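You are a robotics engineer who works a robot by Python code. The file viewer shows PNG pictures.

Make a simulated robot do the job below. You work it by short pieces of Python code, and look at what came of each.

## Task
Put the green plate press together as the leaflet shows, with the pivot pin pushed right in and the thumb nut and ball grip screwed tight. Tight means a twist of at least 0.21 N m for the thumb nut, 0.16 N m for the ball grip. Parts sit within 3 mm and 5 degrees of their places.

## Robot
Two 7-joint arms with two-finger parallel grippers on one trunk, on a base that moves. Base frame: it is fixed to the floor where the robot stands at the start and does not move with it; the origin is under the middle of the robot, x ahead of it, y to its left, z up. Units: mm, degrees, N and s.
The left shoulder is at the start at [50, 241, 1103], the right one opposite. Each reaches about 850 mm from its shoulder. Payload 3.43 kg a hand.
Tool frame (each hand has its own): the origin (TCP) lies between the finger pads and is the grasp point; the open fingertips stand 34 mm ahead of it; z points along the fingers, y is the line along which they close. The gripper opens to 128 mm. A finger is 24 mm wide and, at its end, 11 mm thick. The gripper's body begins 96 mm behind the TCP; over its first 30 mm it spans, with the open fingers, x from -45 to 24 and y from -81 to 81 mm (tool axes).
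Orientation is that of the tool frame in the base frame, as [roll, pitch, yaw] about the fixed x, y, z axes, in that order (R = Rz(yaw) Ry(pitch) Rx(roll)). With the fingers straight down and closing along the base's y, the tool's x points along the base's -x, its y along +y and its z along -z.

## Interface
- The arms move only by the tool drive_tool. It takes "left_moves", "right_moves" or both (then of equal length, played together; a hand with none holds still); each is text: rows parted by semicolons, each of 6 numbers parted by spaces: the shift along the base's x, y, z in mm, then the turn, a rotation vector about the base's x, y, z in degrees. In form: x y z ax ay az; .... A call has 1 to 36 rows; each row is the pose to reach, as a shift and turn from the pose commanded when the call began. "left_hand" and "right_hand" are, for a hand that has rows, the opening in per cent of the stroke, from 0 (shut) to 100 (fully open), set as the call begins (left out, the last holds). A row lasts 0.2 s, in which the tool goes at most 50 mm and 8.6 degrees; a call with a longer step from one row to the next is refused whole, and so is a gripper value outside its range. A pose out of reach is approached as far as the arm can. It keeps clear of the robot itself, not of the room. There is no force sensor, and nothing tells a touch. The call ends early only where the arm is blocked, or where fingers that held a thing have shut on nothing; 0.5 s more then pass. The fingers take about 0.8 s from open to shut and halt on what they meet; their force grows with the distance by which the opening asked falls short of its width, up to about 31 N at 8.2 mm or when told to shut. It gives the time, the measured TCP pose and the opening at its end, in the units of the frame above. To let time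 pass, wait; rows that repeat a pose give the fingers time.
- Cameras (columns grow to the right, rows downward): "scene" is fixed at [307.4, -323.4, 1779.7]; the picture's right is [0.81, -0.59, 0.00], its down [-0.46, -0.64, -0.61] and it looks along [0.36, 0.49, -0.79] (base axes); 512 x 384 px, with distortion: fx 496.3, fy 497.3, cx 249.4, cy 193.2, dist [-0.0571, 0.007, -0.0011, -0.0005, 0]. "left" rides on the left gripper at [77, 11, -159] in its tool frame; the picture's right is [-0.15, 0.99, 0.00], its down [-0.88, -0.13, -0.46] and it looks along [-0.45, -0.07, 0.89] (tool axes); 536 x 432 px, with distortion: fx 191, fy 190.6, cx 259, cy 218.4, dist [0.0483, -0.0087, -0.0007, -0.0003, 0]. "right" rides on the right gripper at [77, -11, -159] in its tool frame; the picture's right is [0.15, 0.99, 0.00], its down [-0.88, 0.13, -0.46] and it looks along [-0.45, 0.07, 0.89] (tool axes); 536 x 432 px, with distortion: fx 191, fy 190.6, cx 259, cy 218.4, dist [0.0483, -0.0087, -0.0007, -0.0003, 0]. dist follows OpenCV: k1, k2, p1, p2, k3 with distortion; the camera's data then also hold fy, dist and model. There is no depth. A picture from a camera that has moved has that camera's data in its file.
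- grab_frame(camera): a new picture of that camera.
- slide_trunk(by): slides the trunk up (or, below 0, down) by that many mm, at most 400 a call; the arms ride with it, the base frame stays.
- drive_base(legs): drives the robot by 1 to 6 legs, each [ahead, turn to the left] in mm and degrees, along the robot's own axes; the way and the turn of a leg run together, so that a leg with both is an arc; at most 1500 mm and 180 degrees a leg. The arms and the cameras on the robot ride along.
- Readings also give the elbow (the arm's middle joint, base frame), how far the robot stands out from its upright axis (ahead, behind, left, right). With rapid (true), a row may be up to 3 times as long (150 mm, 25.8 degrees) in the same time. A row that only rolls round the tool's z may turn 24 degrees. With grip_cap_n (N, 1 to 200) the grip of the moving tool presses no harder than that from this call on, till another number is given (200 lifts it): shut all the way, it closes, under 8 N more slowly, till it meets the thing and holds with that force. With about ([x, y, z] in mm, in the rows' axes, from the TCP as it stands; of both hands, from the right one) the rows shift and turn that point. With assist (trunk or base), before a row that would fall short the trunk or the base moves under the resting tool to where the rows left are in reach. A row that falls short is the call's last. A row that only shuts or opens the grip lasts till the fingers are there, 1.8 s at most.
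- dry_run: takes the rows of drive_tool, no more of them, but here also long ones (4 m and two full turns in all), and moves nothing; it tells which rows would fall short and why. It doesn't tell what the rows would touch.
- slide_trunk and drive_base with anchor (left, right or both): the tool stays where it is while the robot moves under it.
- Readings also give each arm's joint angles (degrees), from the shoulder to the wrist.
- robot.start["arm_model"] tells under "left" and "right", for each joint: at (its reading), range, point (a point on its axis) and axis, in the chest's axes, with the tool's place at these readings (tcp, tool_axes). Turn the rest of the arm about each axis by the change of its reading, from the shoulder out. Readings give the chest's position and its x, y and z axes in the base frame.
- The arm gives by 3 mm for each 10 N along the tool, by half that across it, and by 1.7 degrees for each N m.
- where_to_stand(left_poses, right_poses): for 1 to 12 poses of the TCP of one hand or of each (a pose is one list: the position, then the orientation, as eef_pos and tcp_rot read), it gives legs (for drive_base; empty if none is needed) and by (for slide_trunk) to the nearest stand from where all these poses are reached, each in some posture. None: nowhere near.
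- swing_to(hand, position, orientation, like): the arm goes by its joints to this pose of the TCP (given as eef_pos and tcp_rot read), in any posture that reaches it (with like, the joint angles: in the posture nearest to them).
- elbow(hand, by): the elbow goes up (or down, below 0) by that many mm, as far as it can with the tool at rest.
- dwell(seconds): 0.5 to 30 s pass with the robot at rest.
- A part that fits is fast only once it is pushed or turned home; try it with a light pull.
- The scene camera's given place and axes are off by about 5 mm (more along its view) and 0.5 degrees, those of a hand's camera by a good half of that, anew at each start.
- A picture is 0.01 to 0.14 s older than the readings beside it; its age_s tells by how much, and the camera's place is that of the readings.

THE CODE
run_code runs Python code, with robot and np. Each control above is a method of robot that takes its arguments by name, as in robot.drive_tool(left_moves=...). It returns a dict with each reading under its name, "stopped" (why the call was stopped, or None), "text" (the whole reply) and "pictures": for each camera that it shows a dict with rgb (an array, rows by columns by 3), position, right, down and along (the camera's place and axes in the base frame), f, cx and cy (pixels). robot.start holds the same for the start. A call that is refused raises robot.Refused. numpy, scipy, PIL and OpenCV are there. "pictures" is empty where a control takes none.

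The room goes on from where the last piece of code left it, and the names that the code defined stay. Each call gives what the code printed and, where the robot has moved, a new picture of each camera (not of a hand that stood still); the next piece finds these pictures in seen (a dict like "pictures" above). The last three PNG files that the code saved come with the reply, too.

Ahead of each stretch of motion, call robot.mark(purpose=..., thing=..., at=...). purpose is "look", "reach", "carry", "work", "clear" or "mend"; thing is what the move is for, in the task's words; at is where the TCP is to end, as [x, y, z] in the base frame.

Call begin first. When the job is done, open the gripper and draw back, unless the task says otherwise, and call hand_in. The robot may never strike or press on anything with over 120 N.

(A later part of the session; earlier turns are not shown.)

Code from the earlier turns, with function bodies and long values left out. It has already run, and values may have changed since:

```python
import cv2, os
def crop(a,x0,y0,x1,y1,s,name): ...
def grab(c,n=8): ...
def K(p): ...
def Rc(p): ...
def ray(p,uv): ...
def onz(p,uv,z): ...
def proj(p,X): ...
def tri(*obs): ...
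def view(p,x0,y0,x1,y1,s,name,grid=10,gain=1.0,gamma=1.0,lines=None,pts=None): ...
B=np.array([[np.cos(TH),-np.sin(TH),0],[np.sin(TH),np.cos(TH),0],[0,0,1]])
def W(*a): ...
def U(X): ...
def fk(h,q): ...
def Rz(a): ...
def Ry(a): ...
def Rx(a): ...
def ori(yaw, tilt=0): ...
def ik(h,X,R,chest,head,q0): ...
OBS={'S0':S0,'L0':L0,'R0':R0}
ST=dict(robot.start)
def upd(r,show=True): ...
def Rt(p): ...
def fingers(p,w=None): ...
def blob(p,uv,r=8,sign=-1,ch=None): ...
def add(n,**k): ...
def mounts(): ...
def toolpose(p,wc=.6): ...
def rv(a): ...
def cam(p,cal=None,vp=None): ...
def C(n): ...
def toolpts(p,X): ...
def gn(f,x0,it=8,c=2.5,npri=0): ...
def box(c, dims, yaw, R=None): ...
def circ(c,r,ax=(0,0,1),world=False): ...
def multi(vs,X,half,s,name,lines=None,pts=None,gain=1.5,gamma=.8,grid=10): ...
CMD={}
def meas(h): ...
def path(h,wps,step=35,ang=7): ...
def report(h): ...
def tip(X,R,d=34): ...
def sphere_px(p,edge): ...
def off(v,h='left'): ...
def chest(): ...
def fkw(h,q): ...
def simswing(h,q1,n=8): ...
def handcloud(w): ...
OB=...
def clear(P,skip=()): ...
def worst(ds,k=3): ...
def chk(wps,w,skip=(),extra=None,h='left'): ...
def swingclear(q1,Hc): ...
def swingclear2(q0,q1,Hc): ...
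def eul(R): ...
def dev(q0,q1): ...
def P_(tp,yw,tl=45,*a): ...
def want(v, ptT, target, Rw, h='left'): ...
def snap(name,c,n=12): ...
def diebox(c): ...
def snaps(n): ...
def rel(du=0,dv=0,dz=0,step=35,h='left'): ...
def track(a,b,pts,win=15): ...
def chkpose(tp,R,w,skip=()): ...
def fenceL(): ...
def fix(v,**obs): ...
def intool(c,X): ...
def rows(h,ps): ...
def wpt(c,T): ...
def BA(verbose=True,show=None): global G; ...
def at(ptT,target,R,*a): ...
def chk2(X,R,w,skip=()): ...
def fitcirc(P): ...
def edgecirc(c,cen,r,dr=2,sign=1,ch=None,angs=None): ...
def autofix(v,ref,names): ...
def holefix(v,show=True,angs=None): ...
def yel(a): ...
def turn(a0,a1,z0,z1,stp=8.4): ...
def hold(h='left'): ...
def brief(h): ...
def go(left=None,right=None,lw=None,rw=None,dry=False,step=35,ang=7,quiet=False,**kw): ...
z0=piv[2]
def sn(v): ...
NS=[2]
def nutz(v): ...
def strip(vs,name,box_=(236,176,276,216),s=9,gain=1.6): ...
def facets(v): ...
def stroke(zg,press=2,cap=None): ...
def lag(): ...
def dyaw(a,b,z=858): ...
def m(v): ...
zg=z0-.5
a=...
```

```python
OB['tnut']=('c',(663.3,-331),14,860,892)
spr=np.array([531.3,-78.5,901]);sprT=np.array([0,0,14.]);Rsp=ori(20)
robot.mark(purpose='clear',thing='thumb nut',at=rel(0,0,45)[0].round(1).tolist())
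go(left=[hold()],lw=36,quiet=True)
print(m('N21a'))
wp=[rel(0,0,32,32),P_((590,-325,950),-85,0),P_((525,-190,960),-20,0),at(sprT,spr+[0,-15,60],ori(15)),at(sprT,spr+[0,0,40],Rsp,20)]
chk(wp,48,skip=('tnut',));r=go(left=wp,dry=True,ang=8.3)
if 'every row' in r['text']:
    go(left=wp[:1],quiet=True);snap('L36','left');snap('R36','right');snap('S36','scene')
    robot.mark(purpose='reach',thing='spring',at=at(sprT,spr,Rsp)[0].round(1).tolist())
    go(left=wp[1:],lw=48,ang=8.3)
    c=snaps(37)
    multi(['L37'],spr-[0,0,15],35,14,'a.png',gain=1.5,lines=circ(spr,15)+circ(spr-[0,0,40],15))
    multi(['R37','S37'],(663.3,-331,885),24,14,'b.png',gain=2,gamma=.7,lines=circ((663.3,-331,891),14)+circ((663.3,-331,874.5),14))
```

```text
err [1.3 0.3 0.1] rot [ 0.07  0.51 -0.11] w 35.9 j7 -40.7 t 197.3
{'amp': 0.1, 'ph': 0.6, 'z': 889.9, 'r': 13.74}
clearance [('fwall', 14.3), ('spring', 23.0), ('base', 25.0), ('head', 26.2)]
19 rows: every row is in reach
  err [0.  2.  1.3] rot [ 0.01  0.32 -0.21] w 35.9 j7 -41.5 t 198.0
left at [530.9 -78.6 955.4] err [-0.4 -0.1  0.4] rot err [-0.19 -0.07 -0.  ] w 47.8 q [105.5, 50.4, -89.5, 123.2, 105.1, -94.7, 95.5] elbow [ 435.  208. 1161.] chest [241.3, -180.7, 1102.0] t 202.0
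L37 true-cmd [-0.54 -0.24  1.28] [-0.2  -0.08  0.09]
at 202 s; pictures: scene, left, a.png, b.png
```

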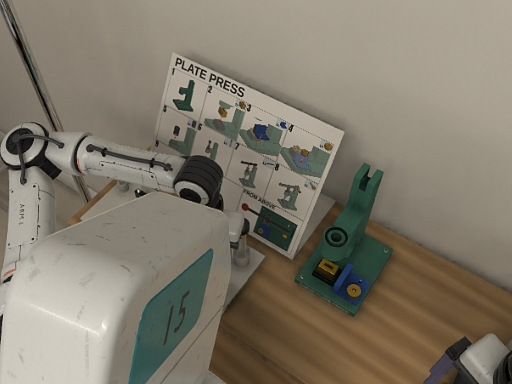

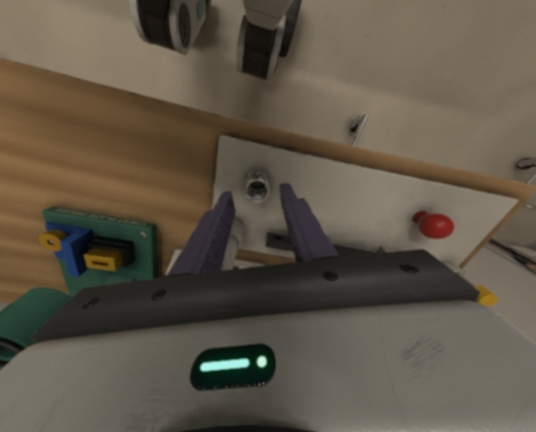

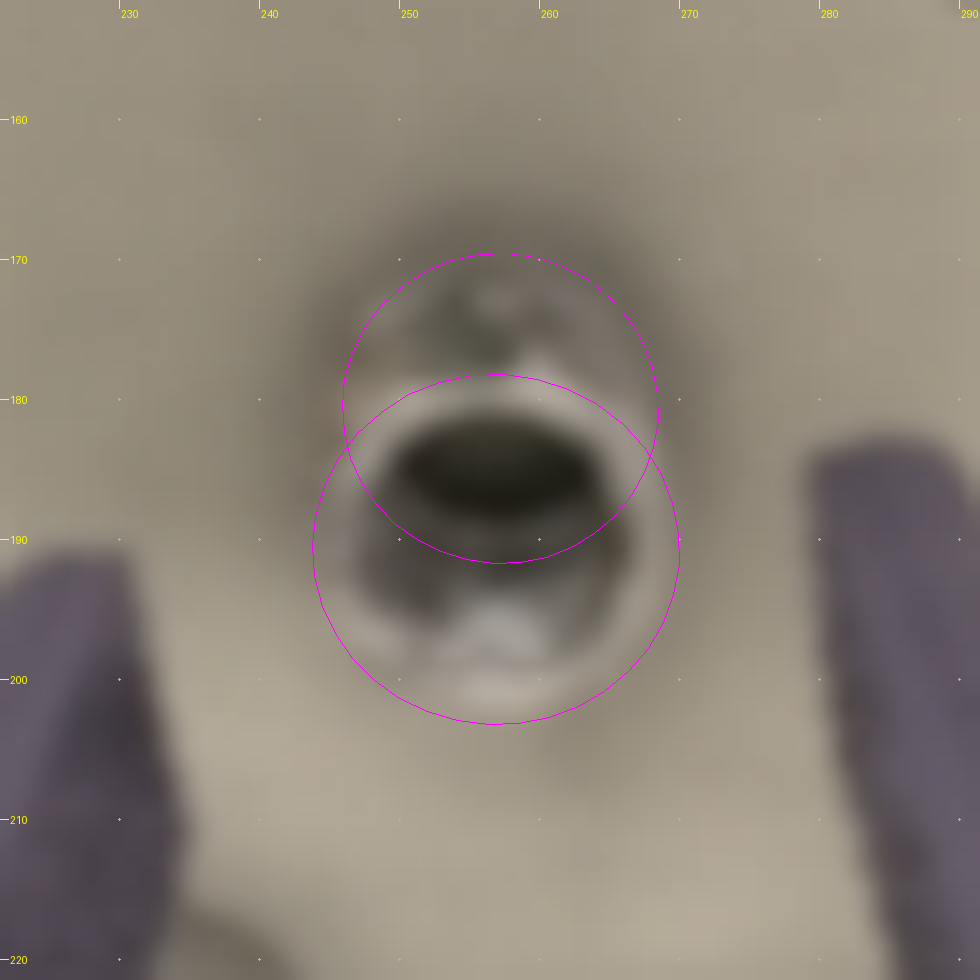

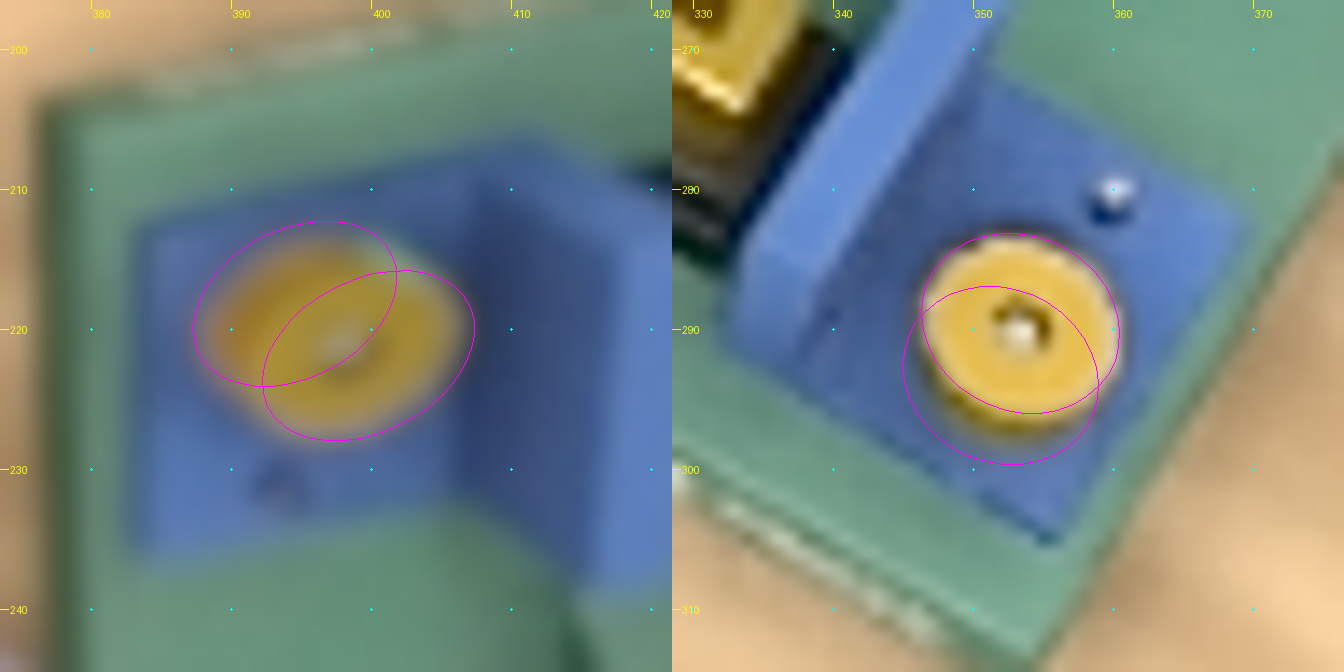

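```python
X,R=want('L37',sprT,spr+[-.3,-.2,0],Rsp)
wp=[(X+[0,0,8],R,20),(X,R,8)];chk(wp,48)
go(left=wp)
snap('L38','left')
go(left=[(X,R)],lw=0,grip_cap_n=18)
snap('L39','left');off('L39');c=C('L39')
multi(['L38','L39'],spr-[0,0,15],34,11,'a.png',lines=circ(wpt(c,sprT),15)+circ(wpt(c,sprT),11.5)+circ(wpt(c,sprT)-[0,0,40],15),gain=1.7)
multi(['L38','L39'],spr-[0,0,15],34,11,'b.png',gain=1.7)
```

```text
clearance [('spring', 6.6), ('bench', 22.6), ('ram', 30.4), ('lever', 52.2)]
left at [531.8 -78.4 914.6] err [0.3 0.1 0.9] rot err [ 0.09  0.02 -0.01] w 47.8 q [102.0, 50.5, -93.9, 124.6, 99.4, -90.4, 95.8] elbow [ 441.  207. 1148.] chest [241.3, -180.7, 1101.8] t 203.0
left at [531.9 -78.3 914.5] err [0.4 0.2 0.8] rot err [0.09 0.02 0.09] w 28.7 q [102.0, 50.5, -93.9, 124.6, 99.4, -90.4, 95.8] elbow [ 441.  207. 1148.] chest [241.3, -180.7, 1101.8] t 204.1
L39 true-cmd [ 1.26 -1.13  1.46] [0.02 0.   0.13]
at 204 s; pictures: scene, left, a.png, b.png
```

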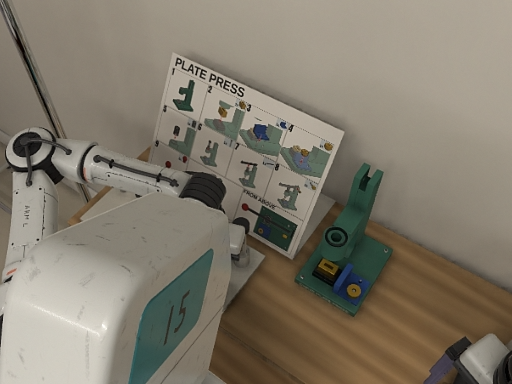

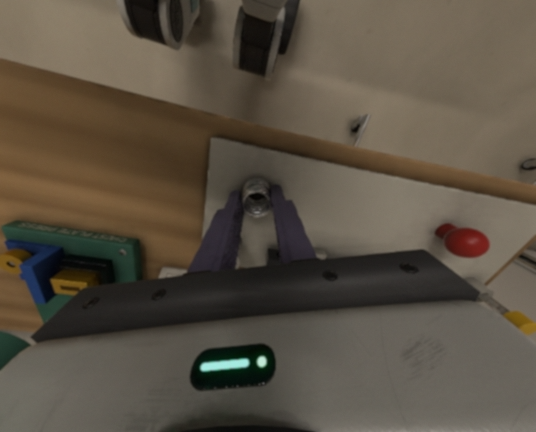

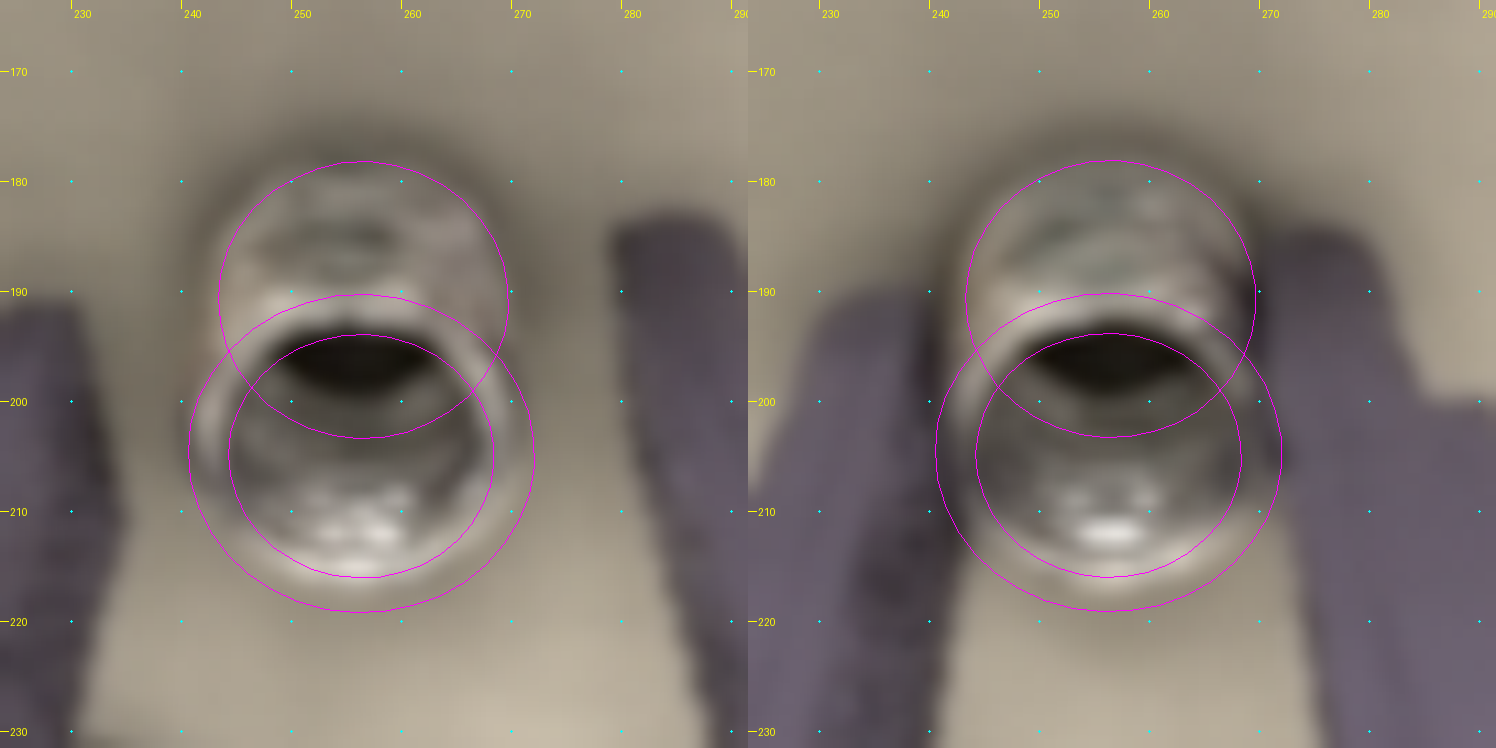

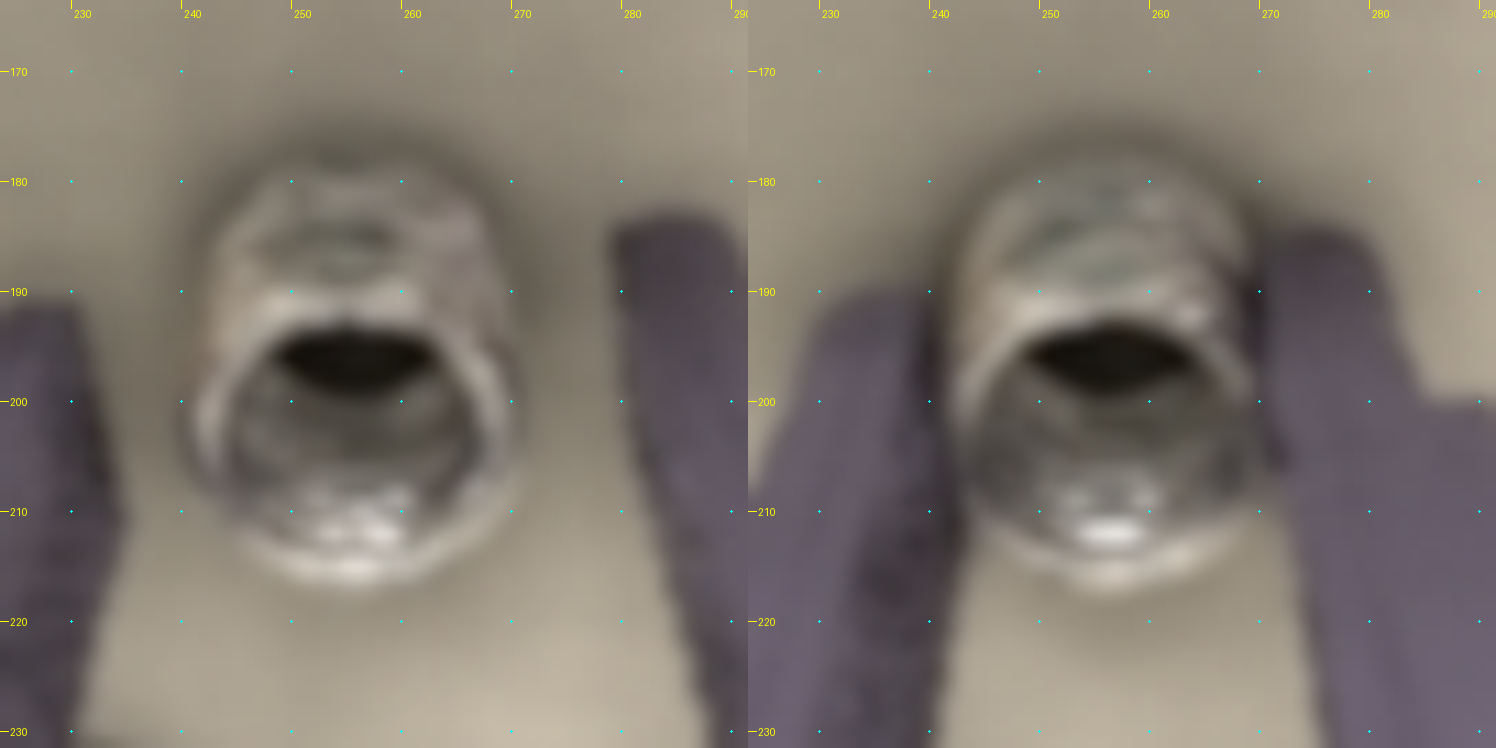

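```python
sbT=np.array([.7,0,54.]);seat=np.array([675.9,-265.05,1009.7])
OB.pop('spring');OB['ram']=('c',(607,-98),17,850,998)
scl_=sbT+np.array([(15*np.cos(t),15*np.sin(t),0) for t in np.arange(0,6.2,.5)])
wp=[rel(0,0,25,25),at(sbT,(560,-190,1000),Rsp),at(sbT,(645,-255,1040),Rsp),at(sbT,seat+[0,0,20],Rsp,20),at(sbT,seat+[0,0,8],Rsp,8)]
chk(wp,28.7,extra=scl_);r=go(left=wp,dry=True)
if 'every row' in r['text']:
    robot.mark(purpose='carry',thing='spring',at=at(sbT,seat,Rsp)[0].round(1).tolist())
    go(left=wp)
    c=snaps(40);print(wpt(c,sbT))
    Ls=circ(wpt(c,sbT),14.5)+circ(wpt(c,sbT)+[0,0,39],14.5)+circ(seat+[0,0,2.2],21.2)
    multi(['L40','R40','S40'],seat+[0,0,20],36,8,'a.png',lines=Ls,gain=1.8)
    multi(['L40','R40','S40'],seat+[0,0,20],36,8,'b.png',gain=1.8)
```

```text
clearance [('bench', 6.7), ('head', 6.7), ('neck', 9.7), ('ram', 28.7)]
14 rows: every row is in reach
left at [ 676.8 -263.7 1070.2] err [ 0.3  1.1 -1.5] rot err [-0.06 -0.13 -0.1 ] w 28.3 q [113.2, 2.6, -88.6, 56.5, 108.2, -104.5, 78.5] elbow [ 509.  -28. 1222.] chest [241.5, -180.6, 1101.7] t 207.2
L40 true-cmd [ 0.85  0.53 -0.47] [ 0.05 -0.09 -0.03]
[ 676.84 -264.48 1017.23]
at 207 s; pictures: scene, left, a.png, b.png
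```

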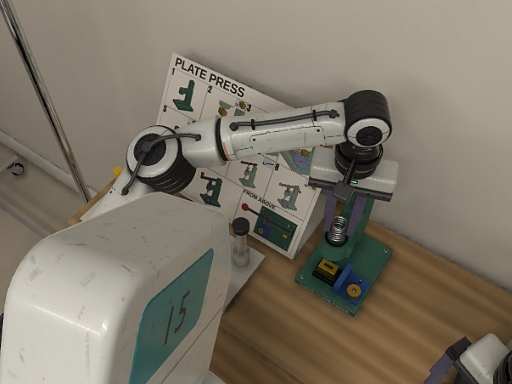

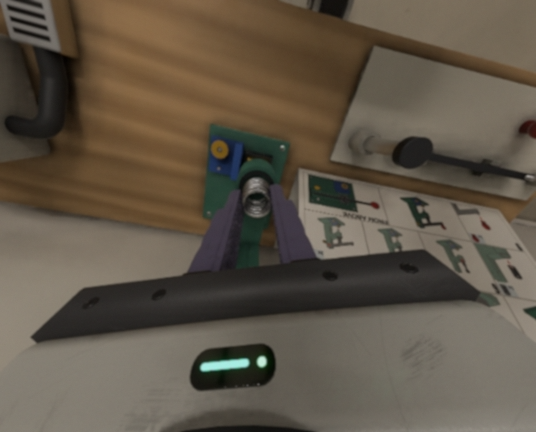

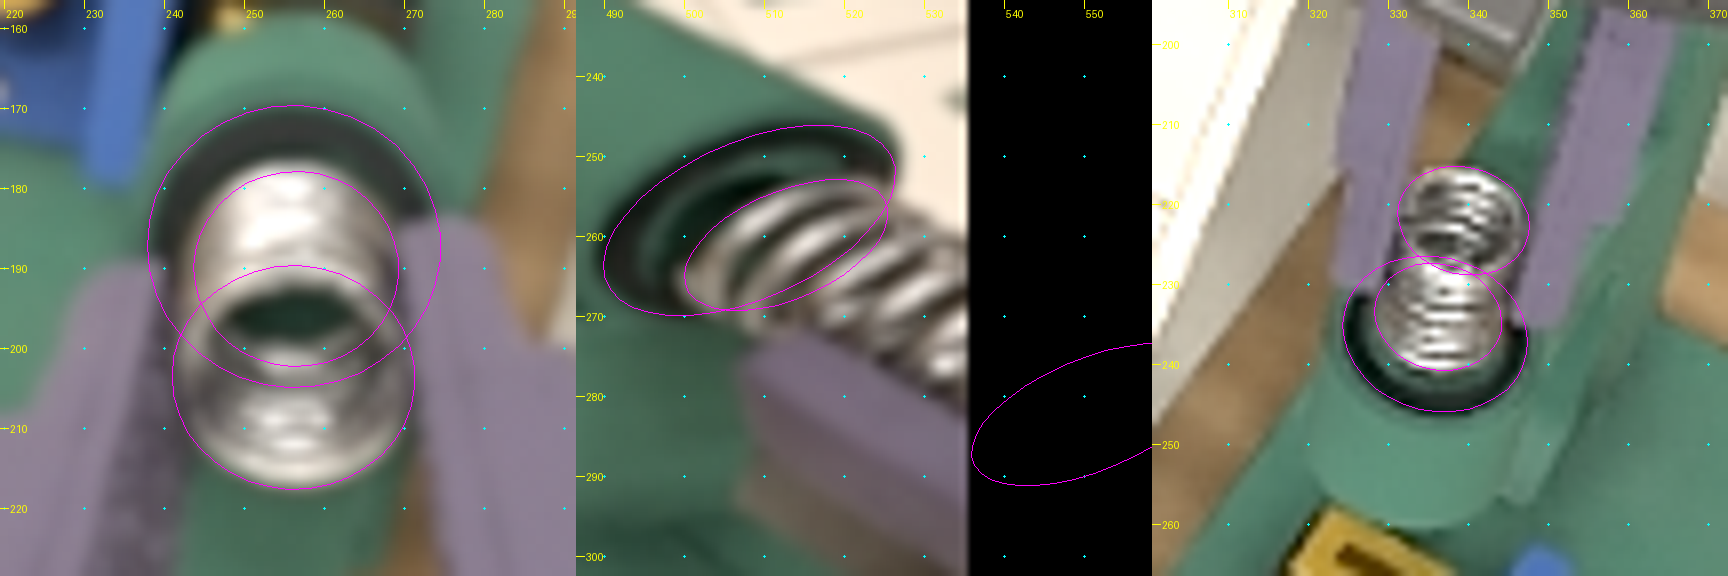

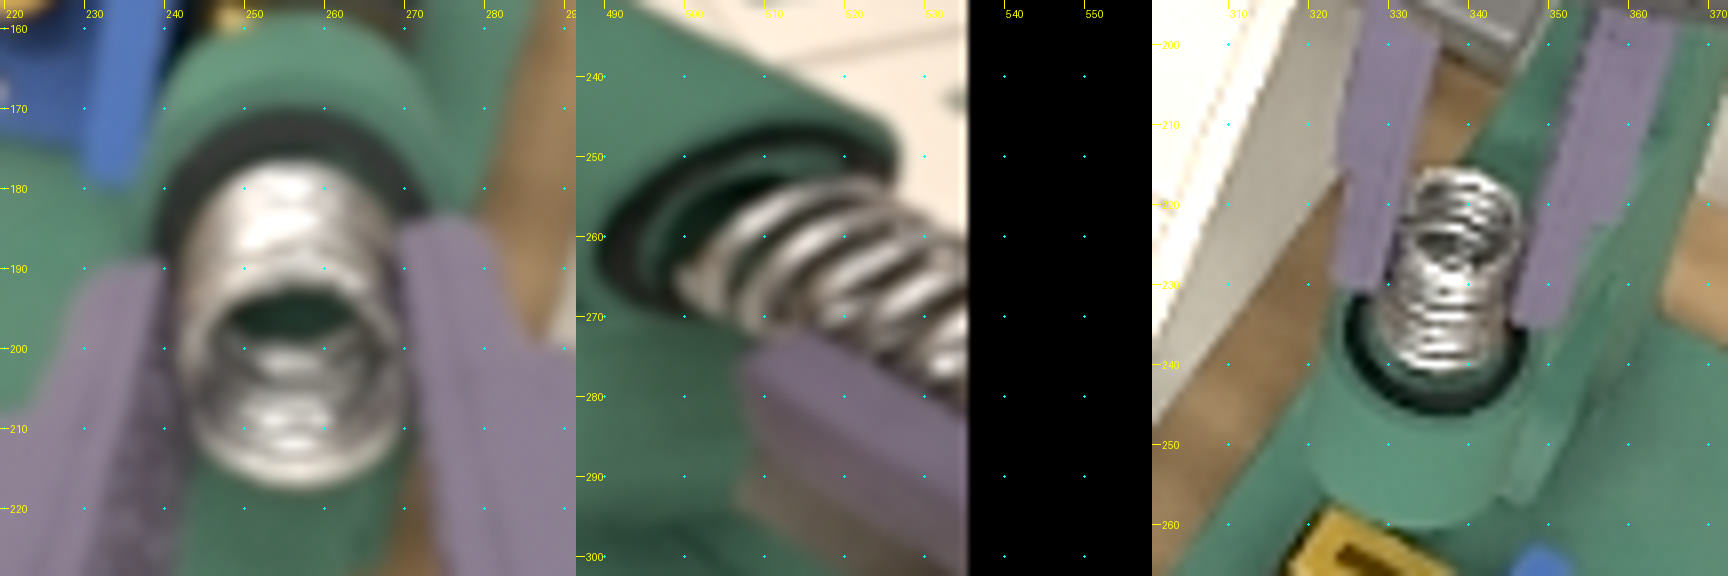

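```python
X,R=CMD['left']
go(left=[(X+W(-.5,-.5,-3),R),(X+W(-.5,-.5,-9.3),R,2.2)])
c=snaps(41);print(wpt(c,sbT))
Ls=circ(seat,14.5)+circ(seat+[0,0,39],14.5)+circ(seat+[0,0,2.2],21.2)
multi(['L41','R41','S41'],seat+[0,0,12],30,9,'a.png',lines=Ls,gain=1.8)
multi(['L41','R41','S41'],seat+[0,0,12],30,9,'b.png',gain=1.8)
```

```text
left at [ 678.3 -264.2 1064.4] err [2.3 1.1 2. ] rot err [-0.15 -0.16 -0.1 ] w 28.3 q [112.5, 3.0, -88.7, 57.5, 107.9, -103.8, 79.0] elbow [ 514.  -24. 1220.] chest [241.3, -180.7, 1101.8] t 208.2
L41 true-cmd [1.17 0.09 1.81] [-0.07 -0.11 -0.  ]
[ 676.67 -265.53 1010.21]
at 208 s; pictures: scene, left, a.png, b.png
```

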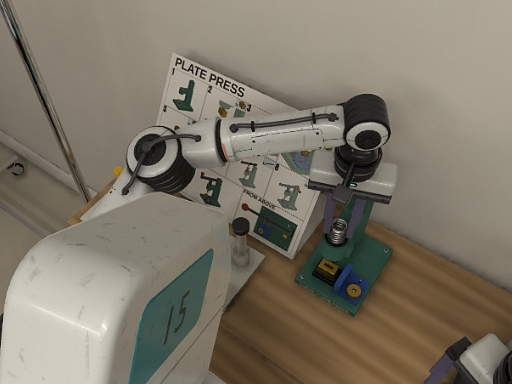

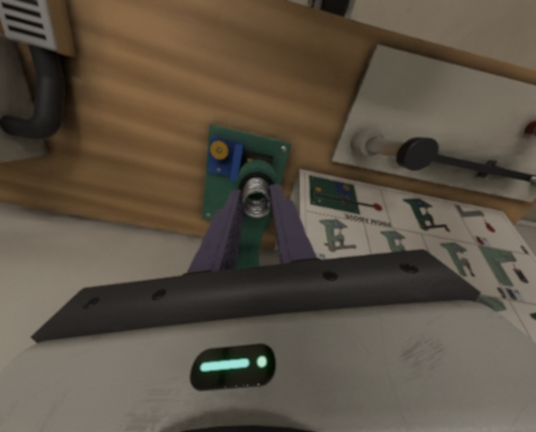

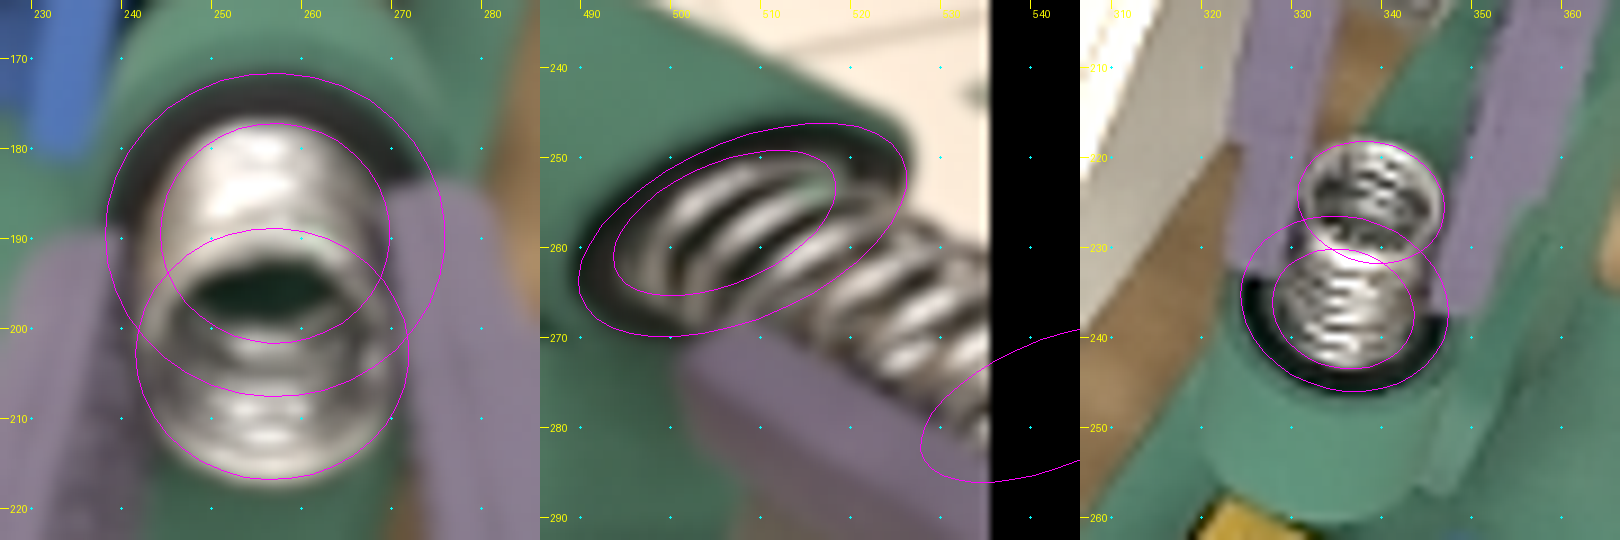

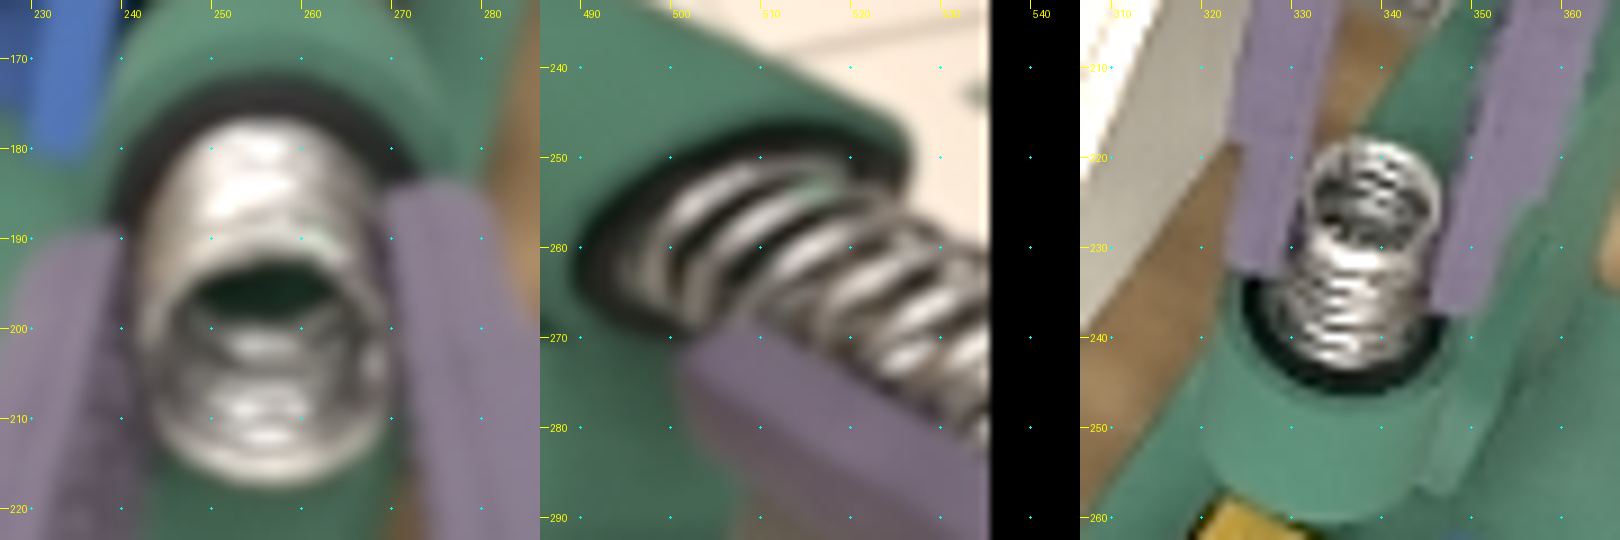

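```python
OB['spring']=('c',(675.9,-265),15,1009,1050)
ram=np.array([607,-98,997.3]);ramT=np.array([0,0,17.]);Rr=ori(20)
robot.mark(purpose='clear',thing='spring',at=rel(0,0,40)[0].round(1).tolist())
go(left=[rel(0,0,1.5)],lw=50,quiet=True,grip_cap_n=200)
go(left=[rel(0,0,38,20)],quiet=True);c=snaps(42)
wp=[at(ramT,ram+[10,-30,80],Rr),at(ramT,ram+[0,0,38],Rr,20)];chk(wp,50)
robot.mark(purpose='reach',thing='ram',at=at(ramT,ram,Rr)[0].round(1).tolist())
go(left=wp);c=snaps(43)
multi(['L43','S43','L41','L8'],ram,36,8,'a.png',lines=circ(ram,16.5)+circ(ram-[0,0,11],16.5),gain=1.8)
multi(['L42','R43','S43'],seat+[0,0,15],30,9,'b.png',gain=1.8,lines=circ(seat+[0,0,39],14.5))
```

```text
err [ 0.2  0.2 -0.6] rot [-0.15 -0.16 -0.1 ] w 50.6 j7 79.2 t 208.9
  err [0.8 2.4 1.7] rot [-0.15 -0.16 -0.1 ] w 50.6 j7 76.0 t 209.8
L42 true-cmd [1.27 0.84 1.66] [-0.07 -0.13 -0.03]
clearance [('spring', 16.4), ('ram', 22.8), ('col', 52.6), ('head', 54.8)]
left at [ 606.9  -97.6 1054.3] err [-0.1  0.4  2. ] rot err [-0.15 -0.16  0.1 ] w 50.6 q [119.5, 38.1, -94.9, 97.3, 114.7, -100.0, 82.5] elbow [ 453.  155. 1230.] chest [241.3, -180.7, 1102.0] t 211.9
L43 true-cmd [-0.46  0.15  1.7 ] [-0.15 -0.13  0.08]
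at 212 s; pictures: scene, left, a.png, b.png
```

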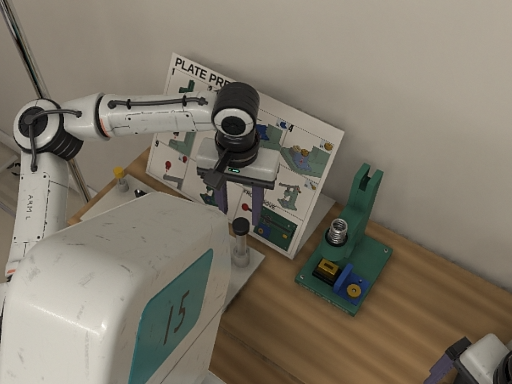

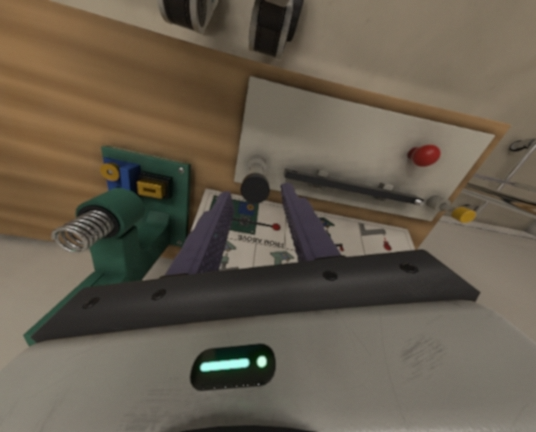

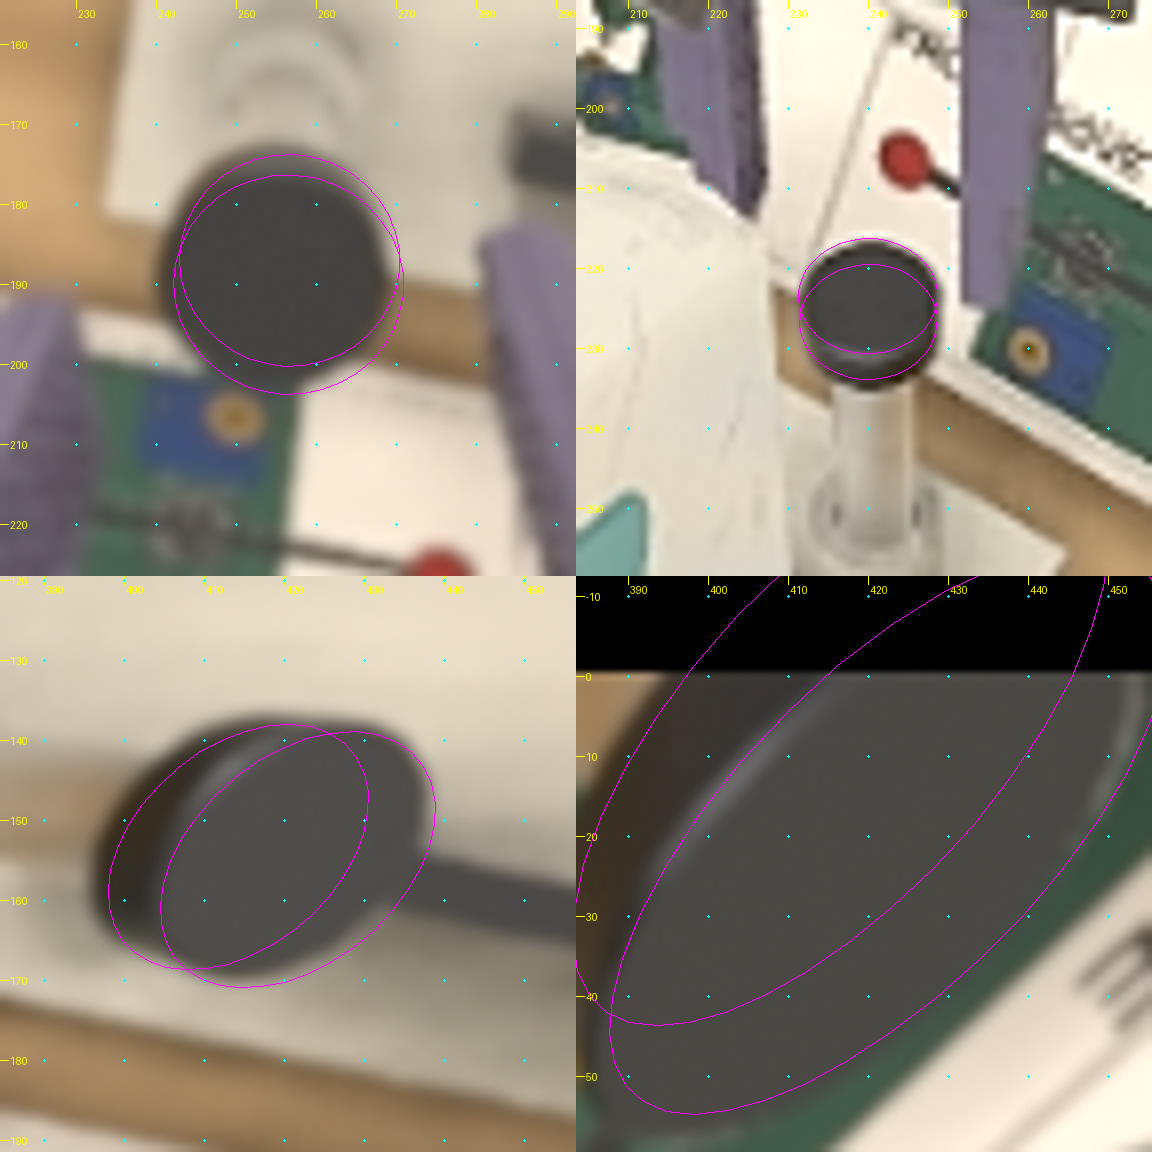

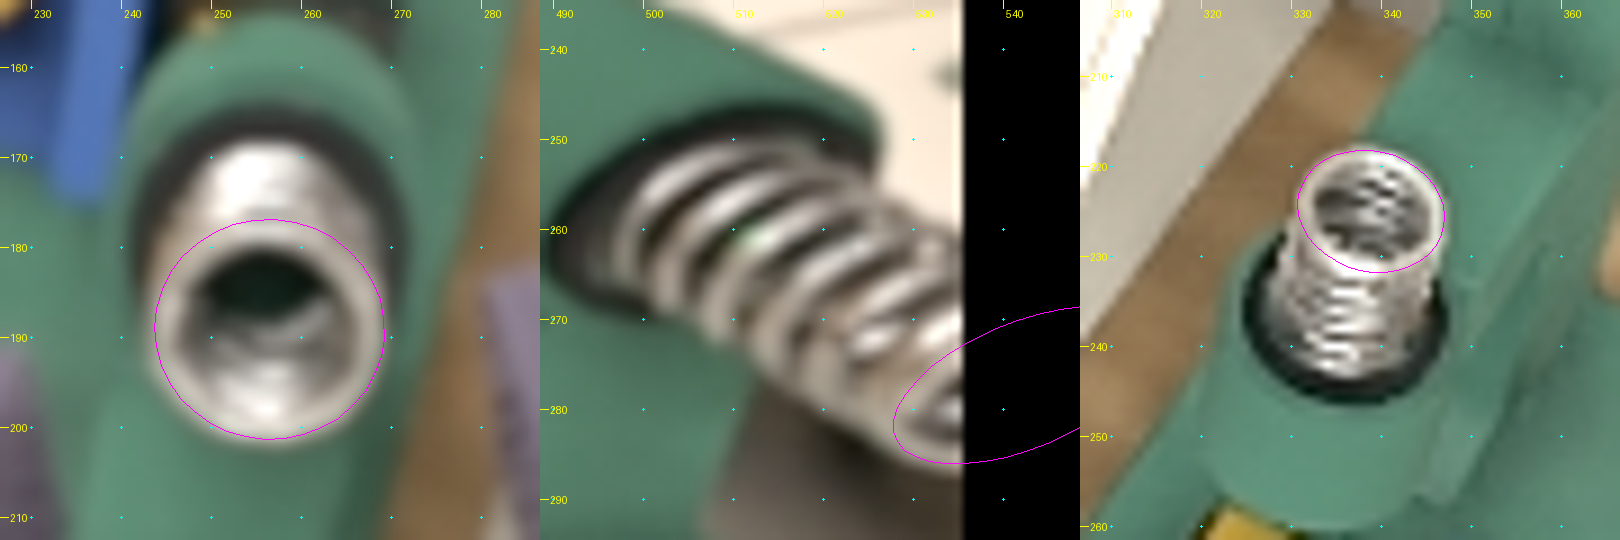

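```python
c=C('L43');p0=proj(c,W(ram))[0];r2=U(onz(c,p0+[-1.7,-.5],997.3));print(r2)
X,R=want('L43',ramT,r2,Rr)
go(left=[(X+[0,0,8],R,20),(X,R,8)])
snap('L44','left');snap('S44','scene')
go(left=[(X,R)],lw=0)
c=snaps(45)
Ls=circ(wpt(c,ramT),16.5)+circ(wpt(c,ramT)-[0,0,12],16.5)
multi(['L44','L45','S44','S45'],ram-[0,0,40],34,8,'a.png',lines=Ls,gain=1.7)
```

```text
[ 606.81 -100.03  997.3 ]
left at [ 607.3  -98.  1012.5] err [ 0.1  2.2 -0.1] rot err [-0.15 -0.13  0.18] w 50.6 q [116.5, 39.1, -97.6, 101.1, 111.8, -95.3, 83.6] elbow [ 459.  161. 1216.] chest [241.3, -180.8, 1102.5] t 213.0
left at [ 607.4  -98.2 1012.4] err [ 0.1  2.  -0.2] rot err [-0.15 -0.13  0.18] w 33.3 q [116.5, 39.1, -97.6, 101.1, 111.8, -95.2, 83.6] elbow [ 459.  161. 1216.] chest [241.3, -180.7, 1102.5] t 214.0
L45 true-cmd [0.35 1.04 0.61] [-0.12 -0.15  0.17]
at 214 s; pictures: scene, left, a.png
```

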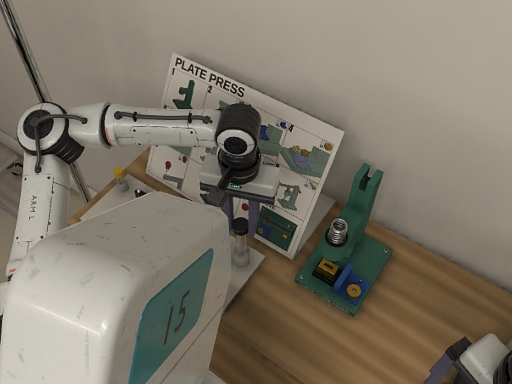

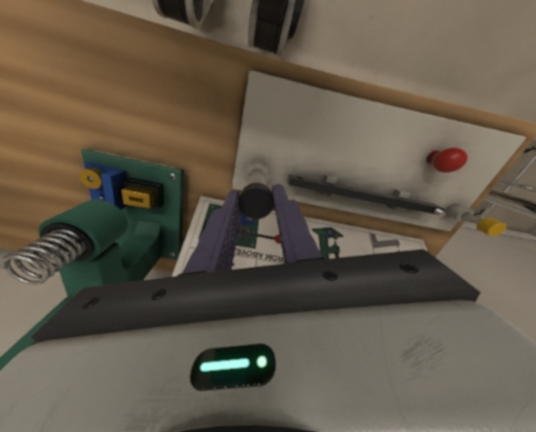

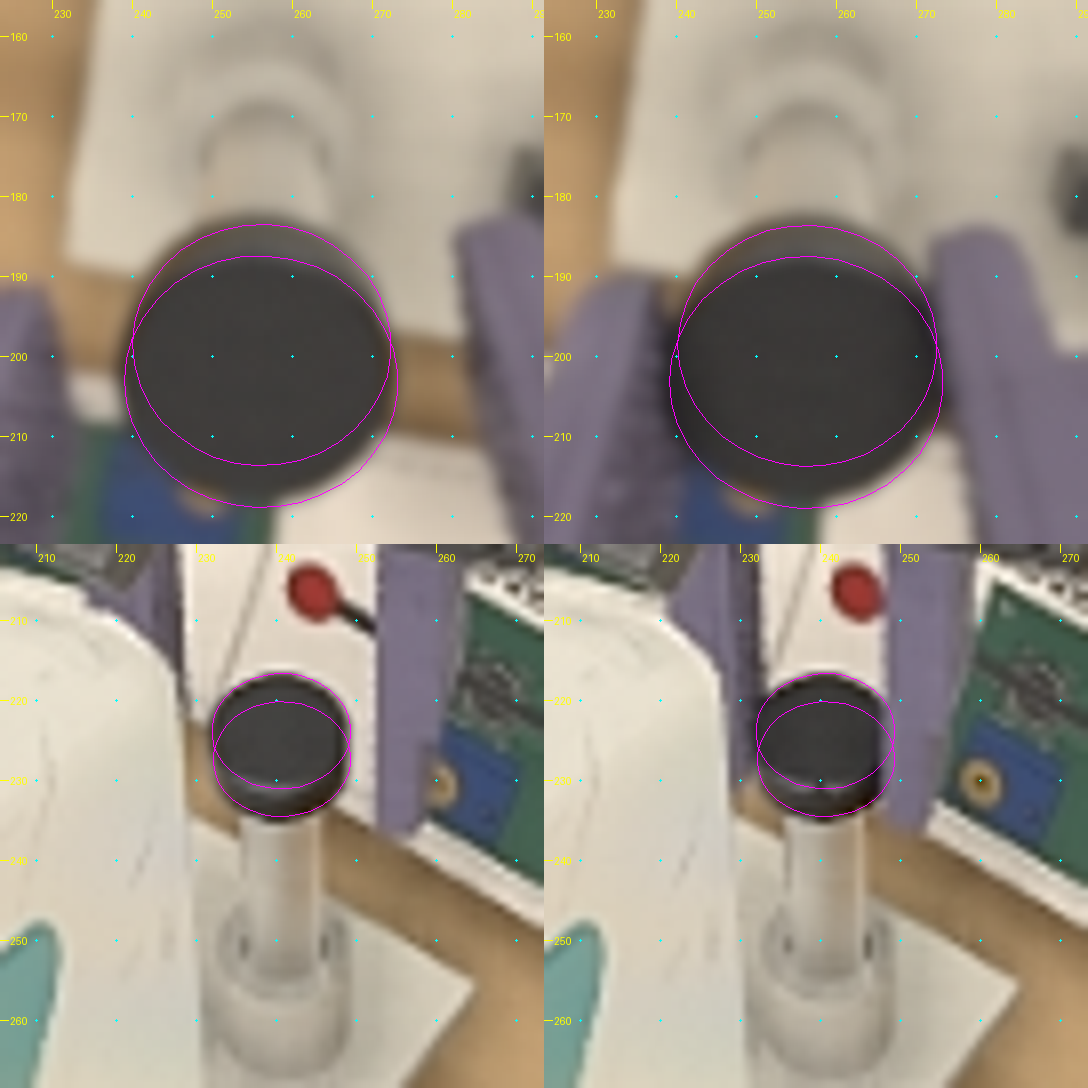

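```python
rbT=np.array([.7,0,152.3]);OB['ram']=('c',(607,-98),18,850,898)
robot.mark(purpose='carry',thing='ram',at=at(ramT,seat+[0,0,52],Rr)[0].round(1).tolist())
go(left=[rel(0,0,50,17)])
def trunk(by):
    z=ST['chest position'][2];r=robot.slide_trunk(by=by);upd(r,False);d=ST['chest position'][2]-z;print('trunk',d,r['stopped'],ST['trunk travel left (down, up)'])
    for h in CMD: CMD[h]=(CMD[h][0]+[0,0,d],CMD[h][1]);report(h)
trunk(110)
rcl=rbT+np.array([(10*np.cos(t),10*np.sin(t),0) for t in np.arange(0,6.2,.5)])
wp=[at(rbT,(640,-190,1075),Rr),at(rbT,(670,-255,1072),Rr,25),at(rbT,seat+[0,0,50],Rr,10)];chk(wp,33,extra=rcl)
r=go(left=wp+[at(ramT,seat+[0,0,45],Rr)],dry=True)
if 'every row' in r['text']:
    go(left=wp);c=snaps(46);print(wpt(c,rbT))
    def ramL(c): return [toolpts(c,[(.7+r*np.cos(t),r*np.sin(t),z) for t in np.linspace(0,2*np.pi,37)]) for r,z in((16.5,16.5),(9.5,152.3),(9.5,120))]
    multi(['L46','R46','S46'],seat+[0,0,65],32,9,'a.png',lines=ramL(c)+circ(seat+[0,0,39],14.5),gain=1.8)
    multi(['L46','R46','S46'],seat+[0,0,65],32,9,'b.png',gain=1.8)
```

```text
left at [ 608.2 -100.2 1062.4] err [ 1.  -0.  -0.2] rot err [-0.15 -0.13  0.08] w 33.3 q [120.1, 37.1, -94.4, 95.6, 115.3, -101.2, 82.2] elbow [ 455.  151. 1233.] chest [241.5, -180.6, 1102.4] t 215.0
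trunk 109.59999999999991 None [-384.0, 17.0]
left at [ 609.   -99.2 1171.8] err [ 1.7  1.  -0.4] rot err [-0.18 -0.04  0.18] w 33.3 q [120.6, 37.0, -95.0, 95.5, 115.7, -100.9, 81.9] elbow [ 453.  150. 1344.] chest [241.5, -180.6, 1212.0] t 216.9
right at [ 480.6 -570.5 1189.2] err [ 0.6 -0.5 -0.4] rot err [0.13 0.05 0.1 ] w 128.1 q [135.7, 67.7, -99.3, 116.7, -58.5, 111.1, -103.4] elbow [ 295. -775. 1307.] chest [241.5, -180.6, 1212.0] t 216.9
clearance [('spring', 9.7), ('head', 48.7), ('neck', 51.7), ('col', 64.1)]
14 rows: every row is in reach
left at [ 679.4 -264.7 1209. ] err [ 2.9  0.1 -3. ] rot err [ 0.  0. -0.] w 33.3 q [118.4, 0.1, -93.5, 50.2, 114.4, -105.2, 74.6] elbow [ 497.  -44. 1360.] chest [241.9, -180.2, 1214.1] t 219.2
L46 true-cmd [ 2.5  -0.52 -2.36] [0.04 0.02 0.05]
[ 678.34 -265.47 1057.34]
at 219 s; pictures: scene, right, left, a.png, b.png
```

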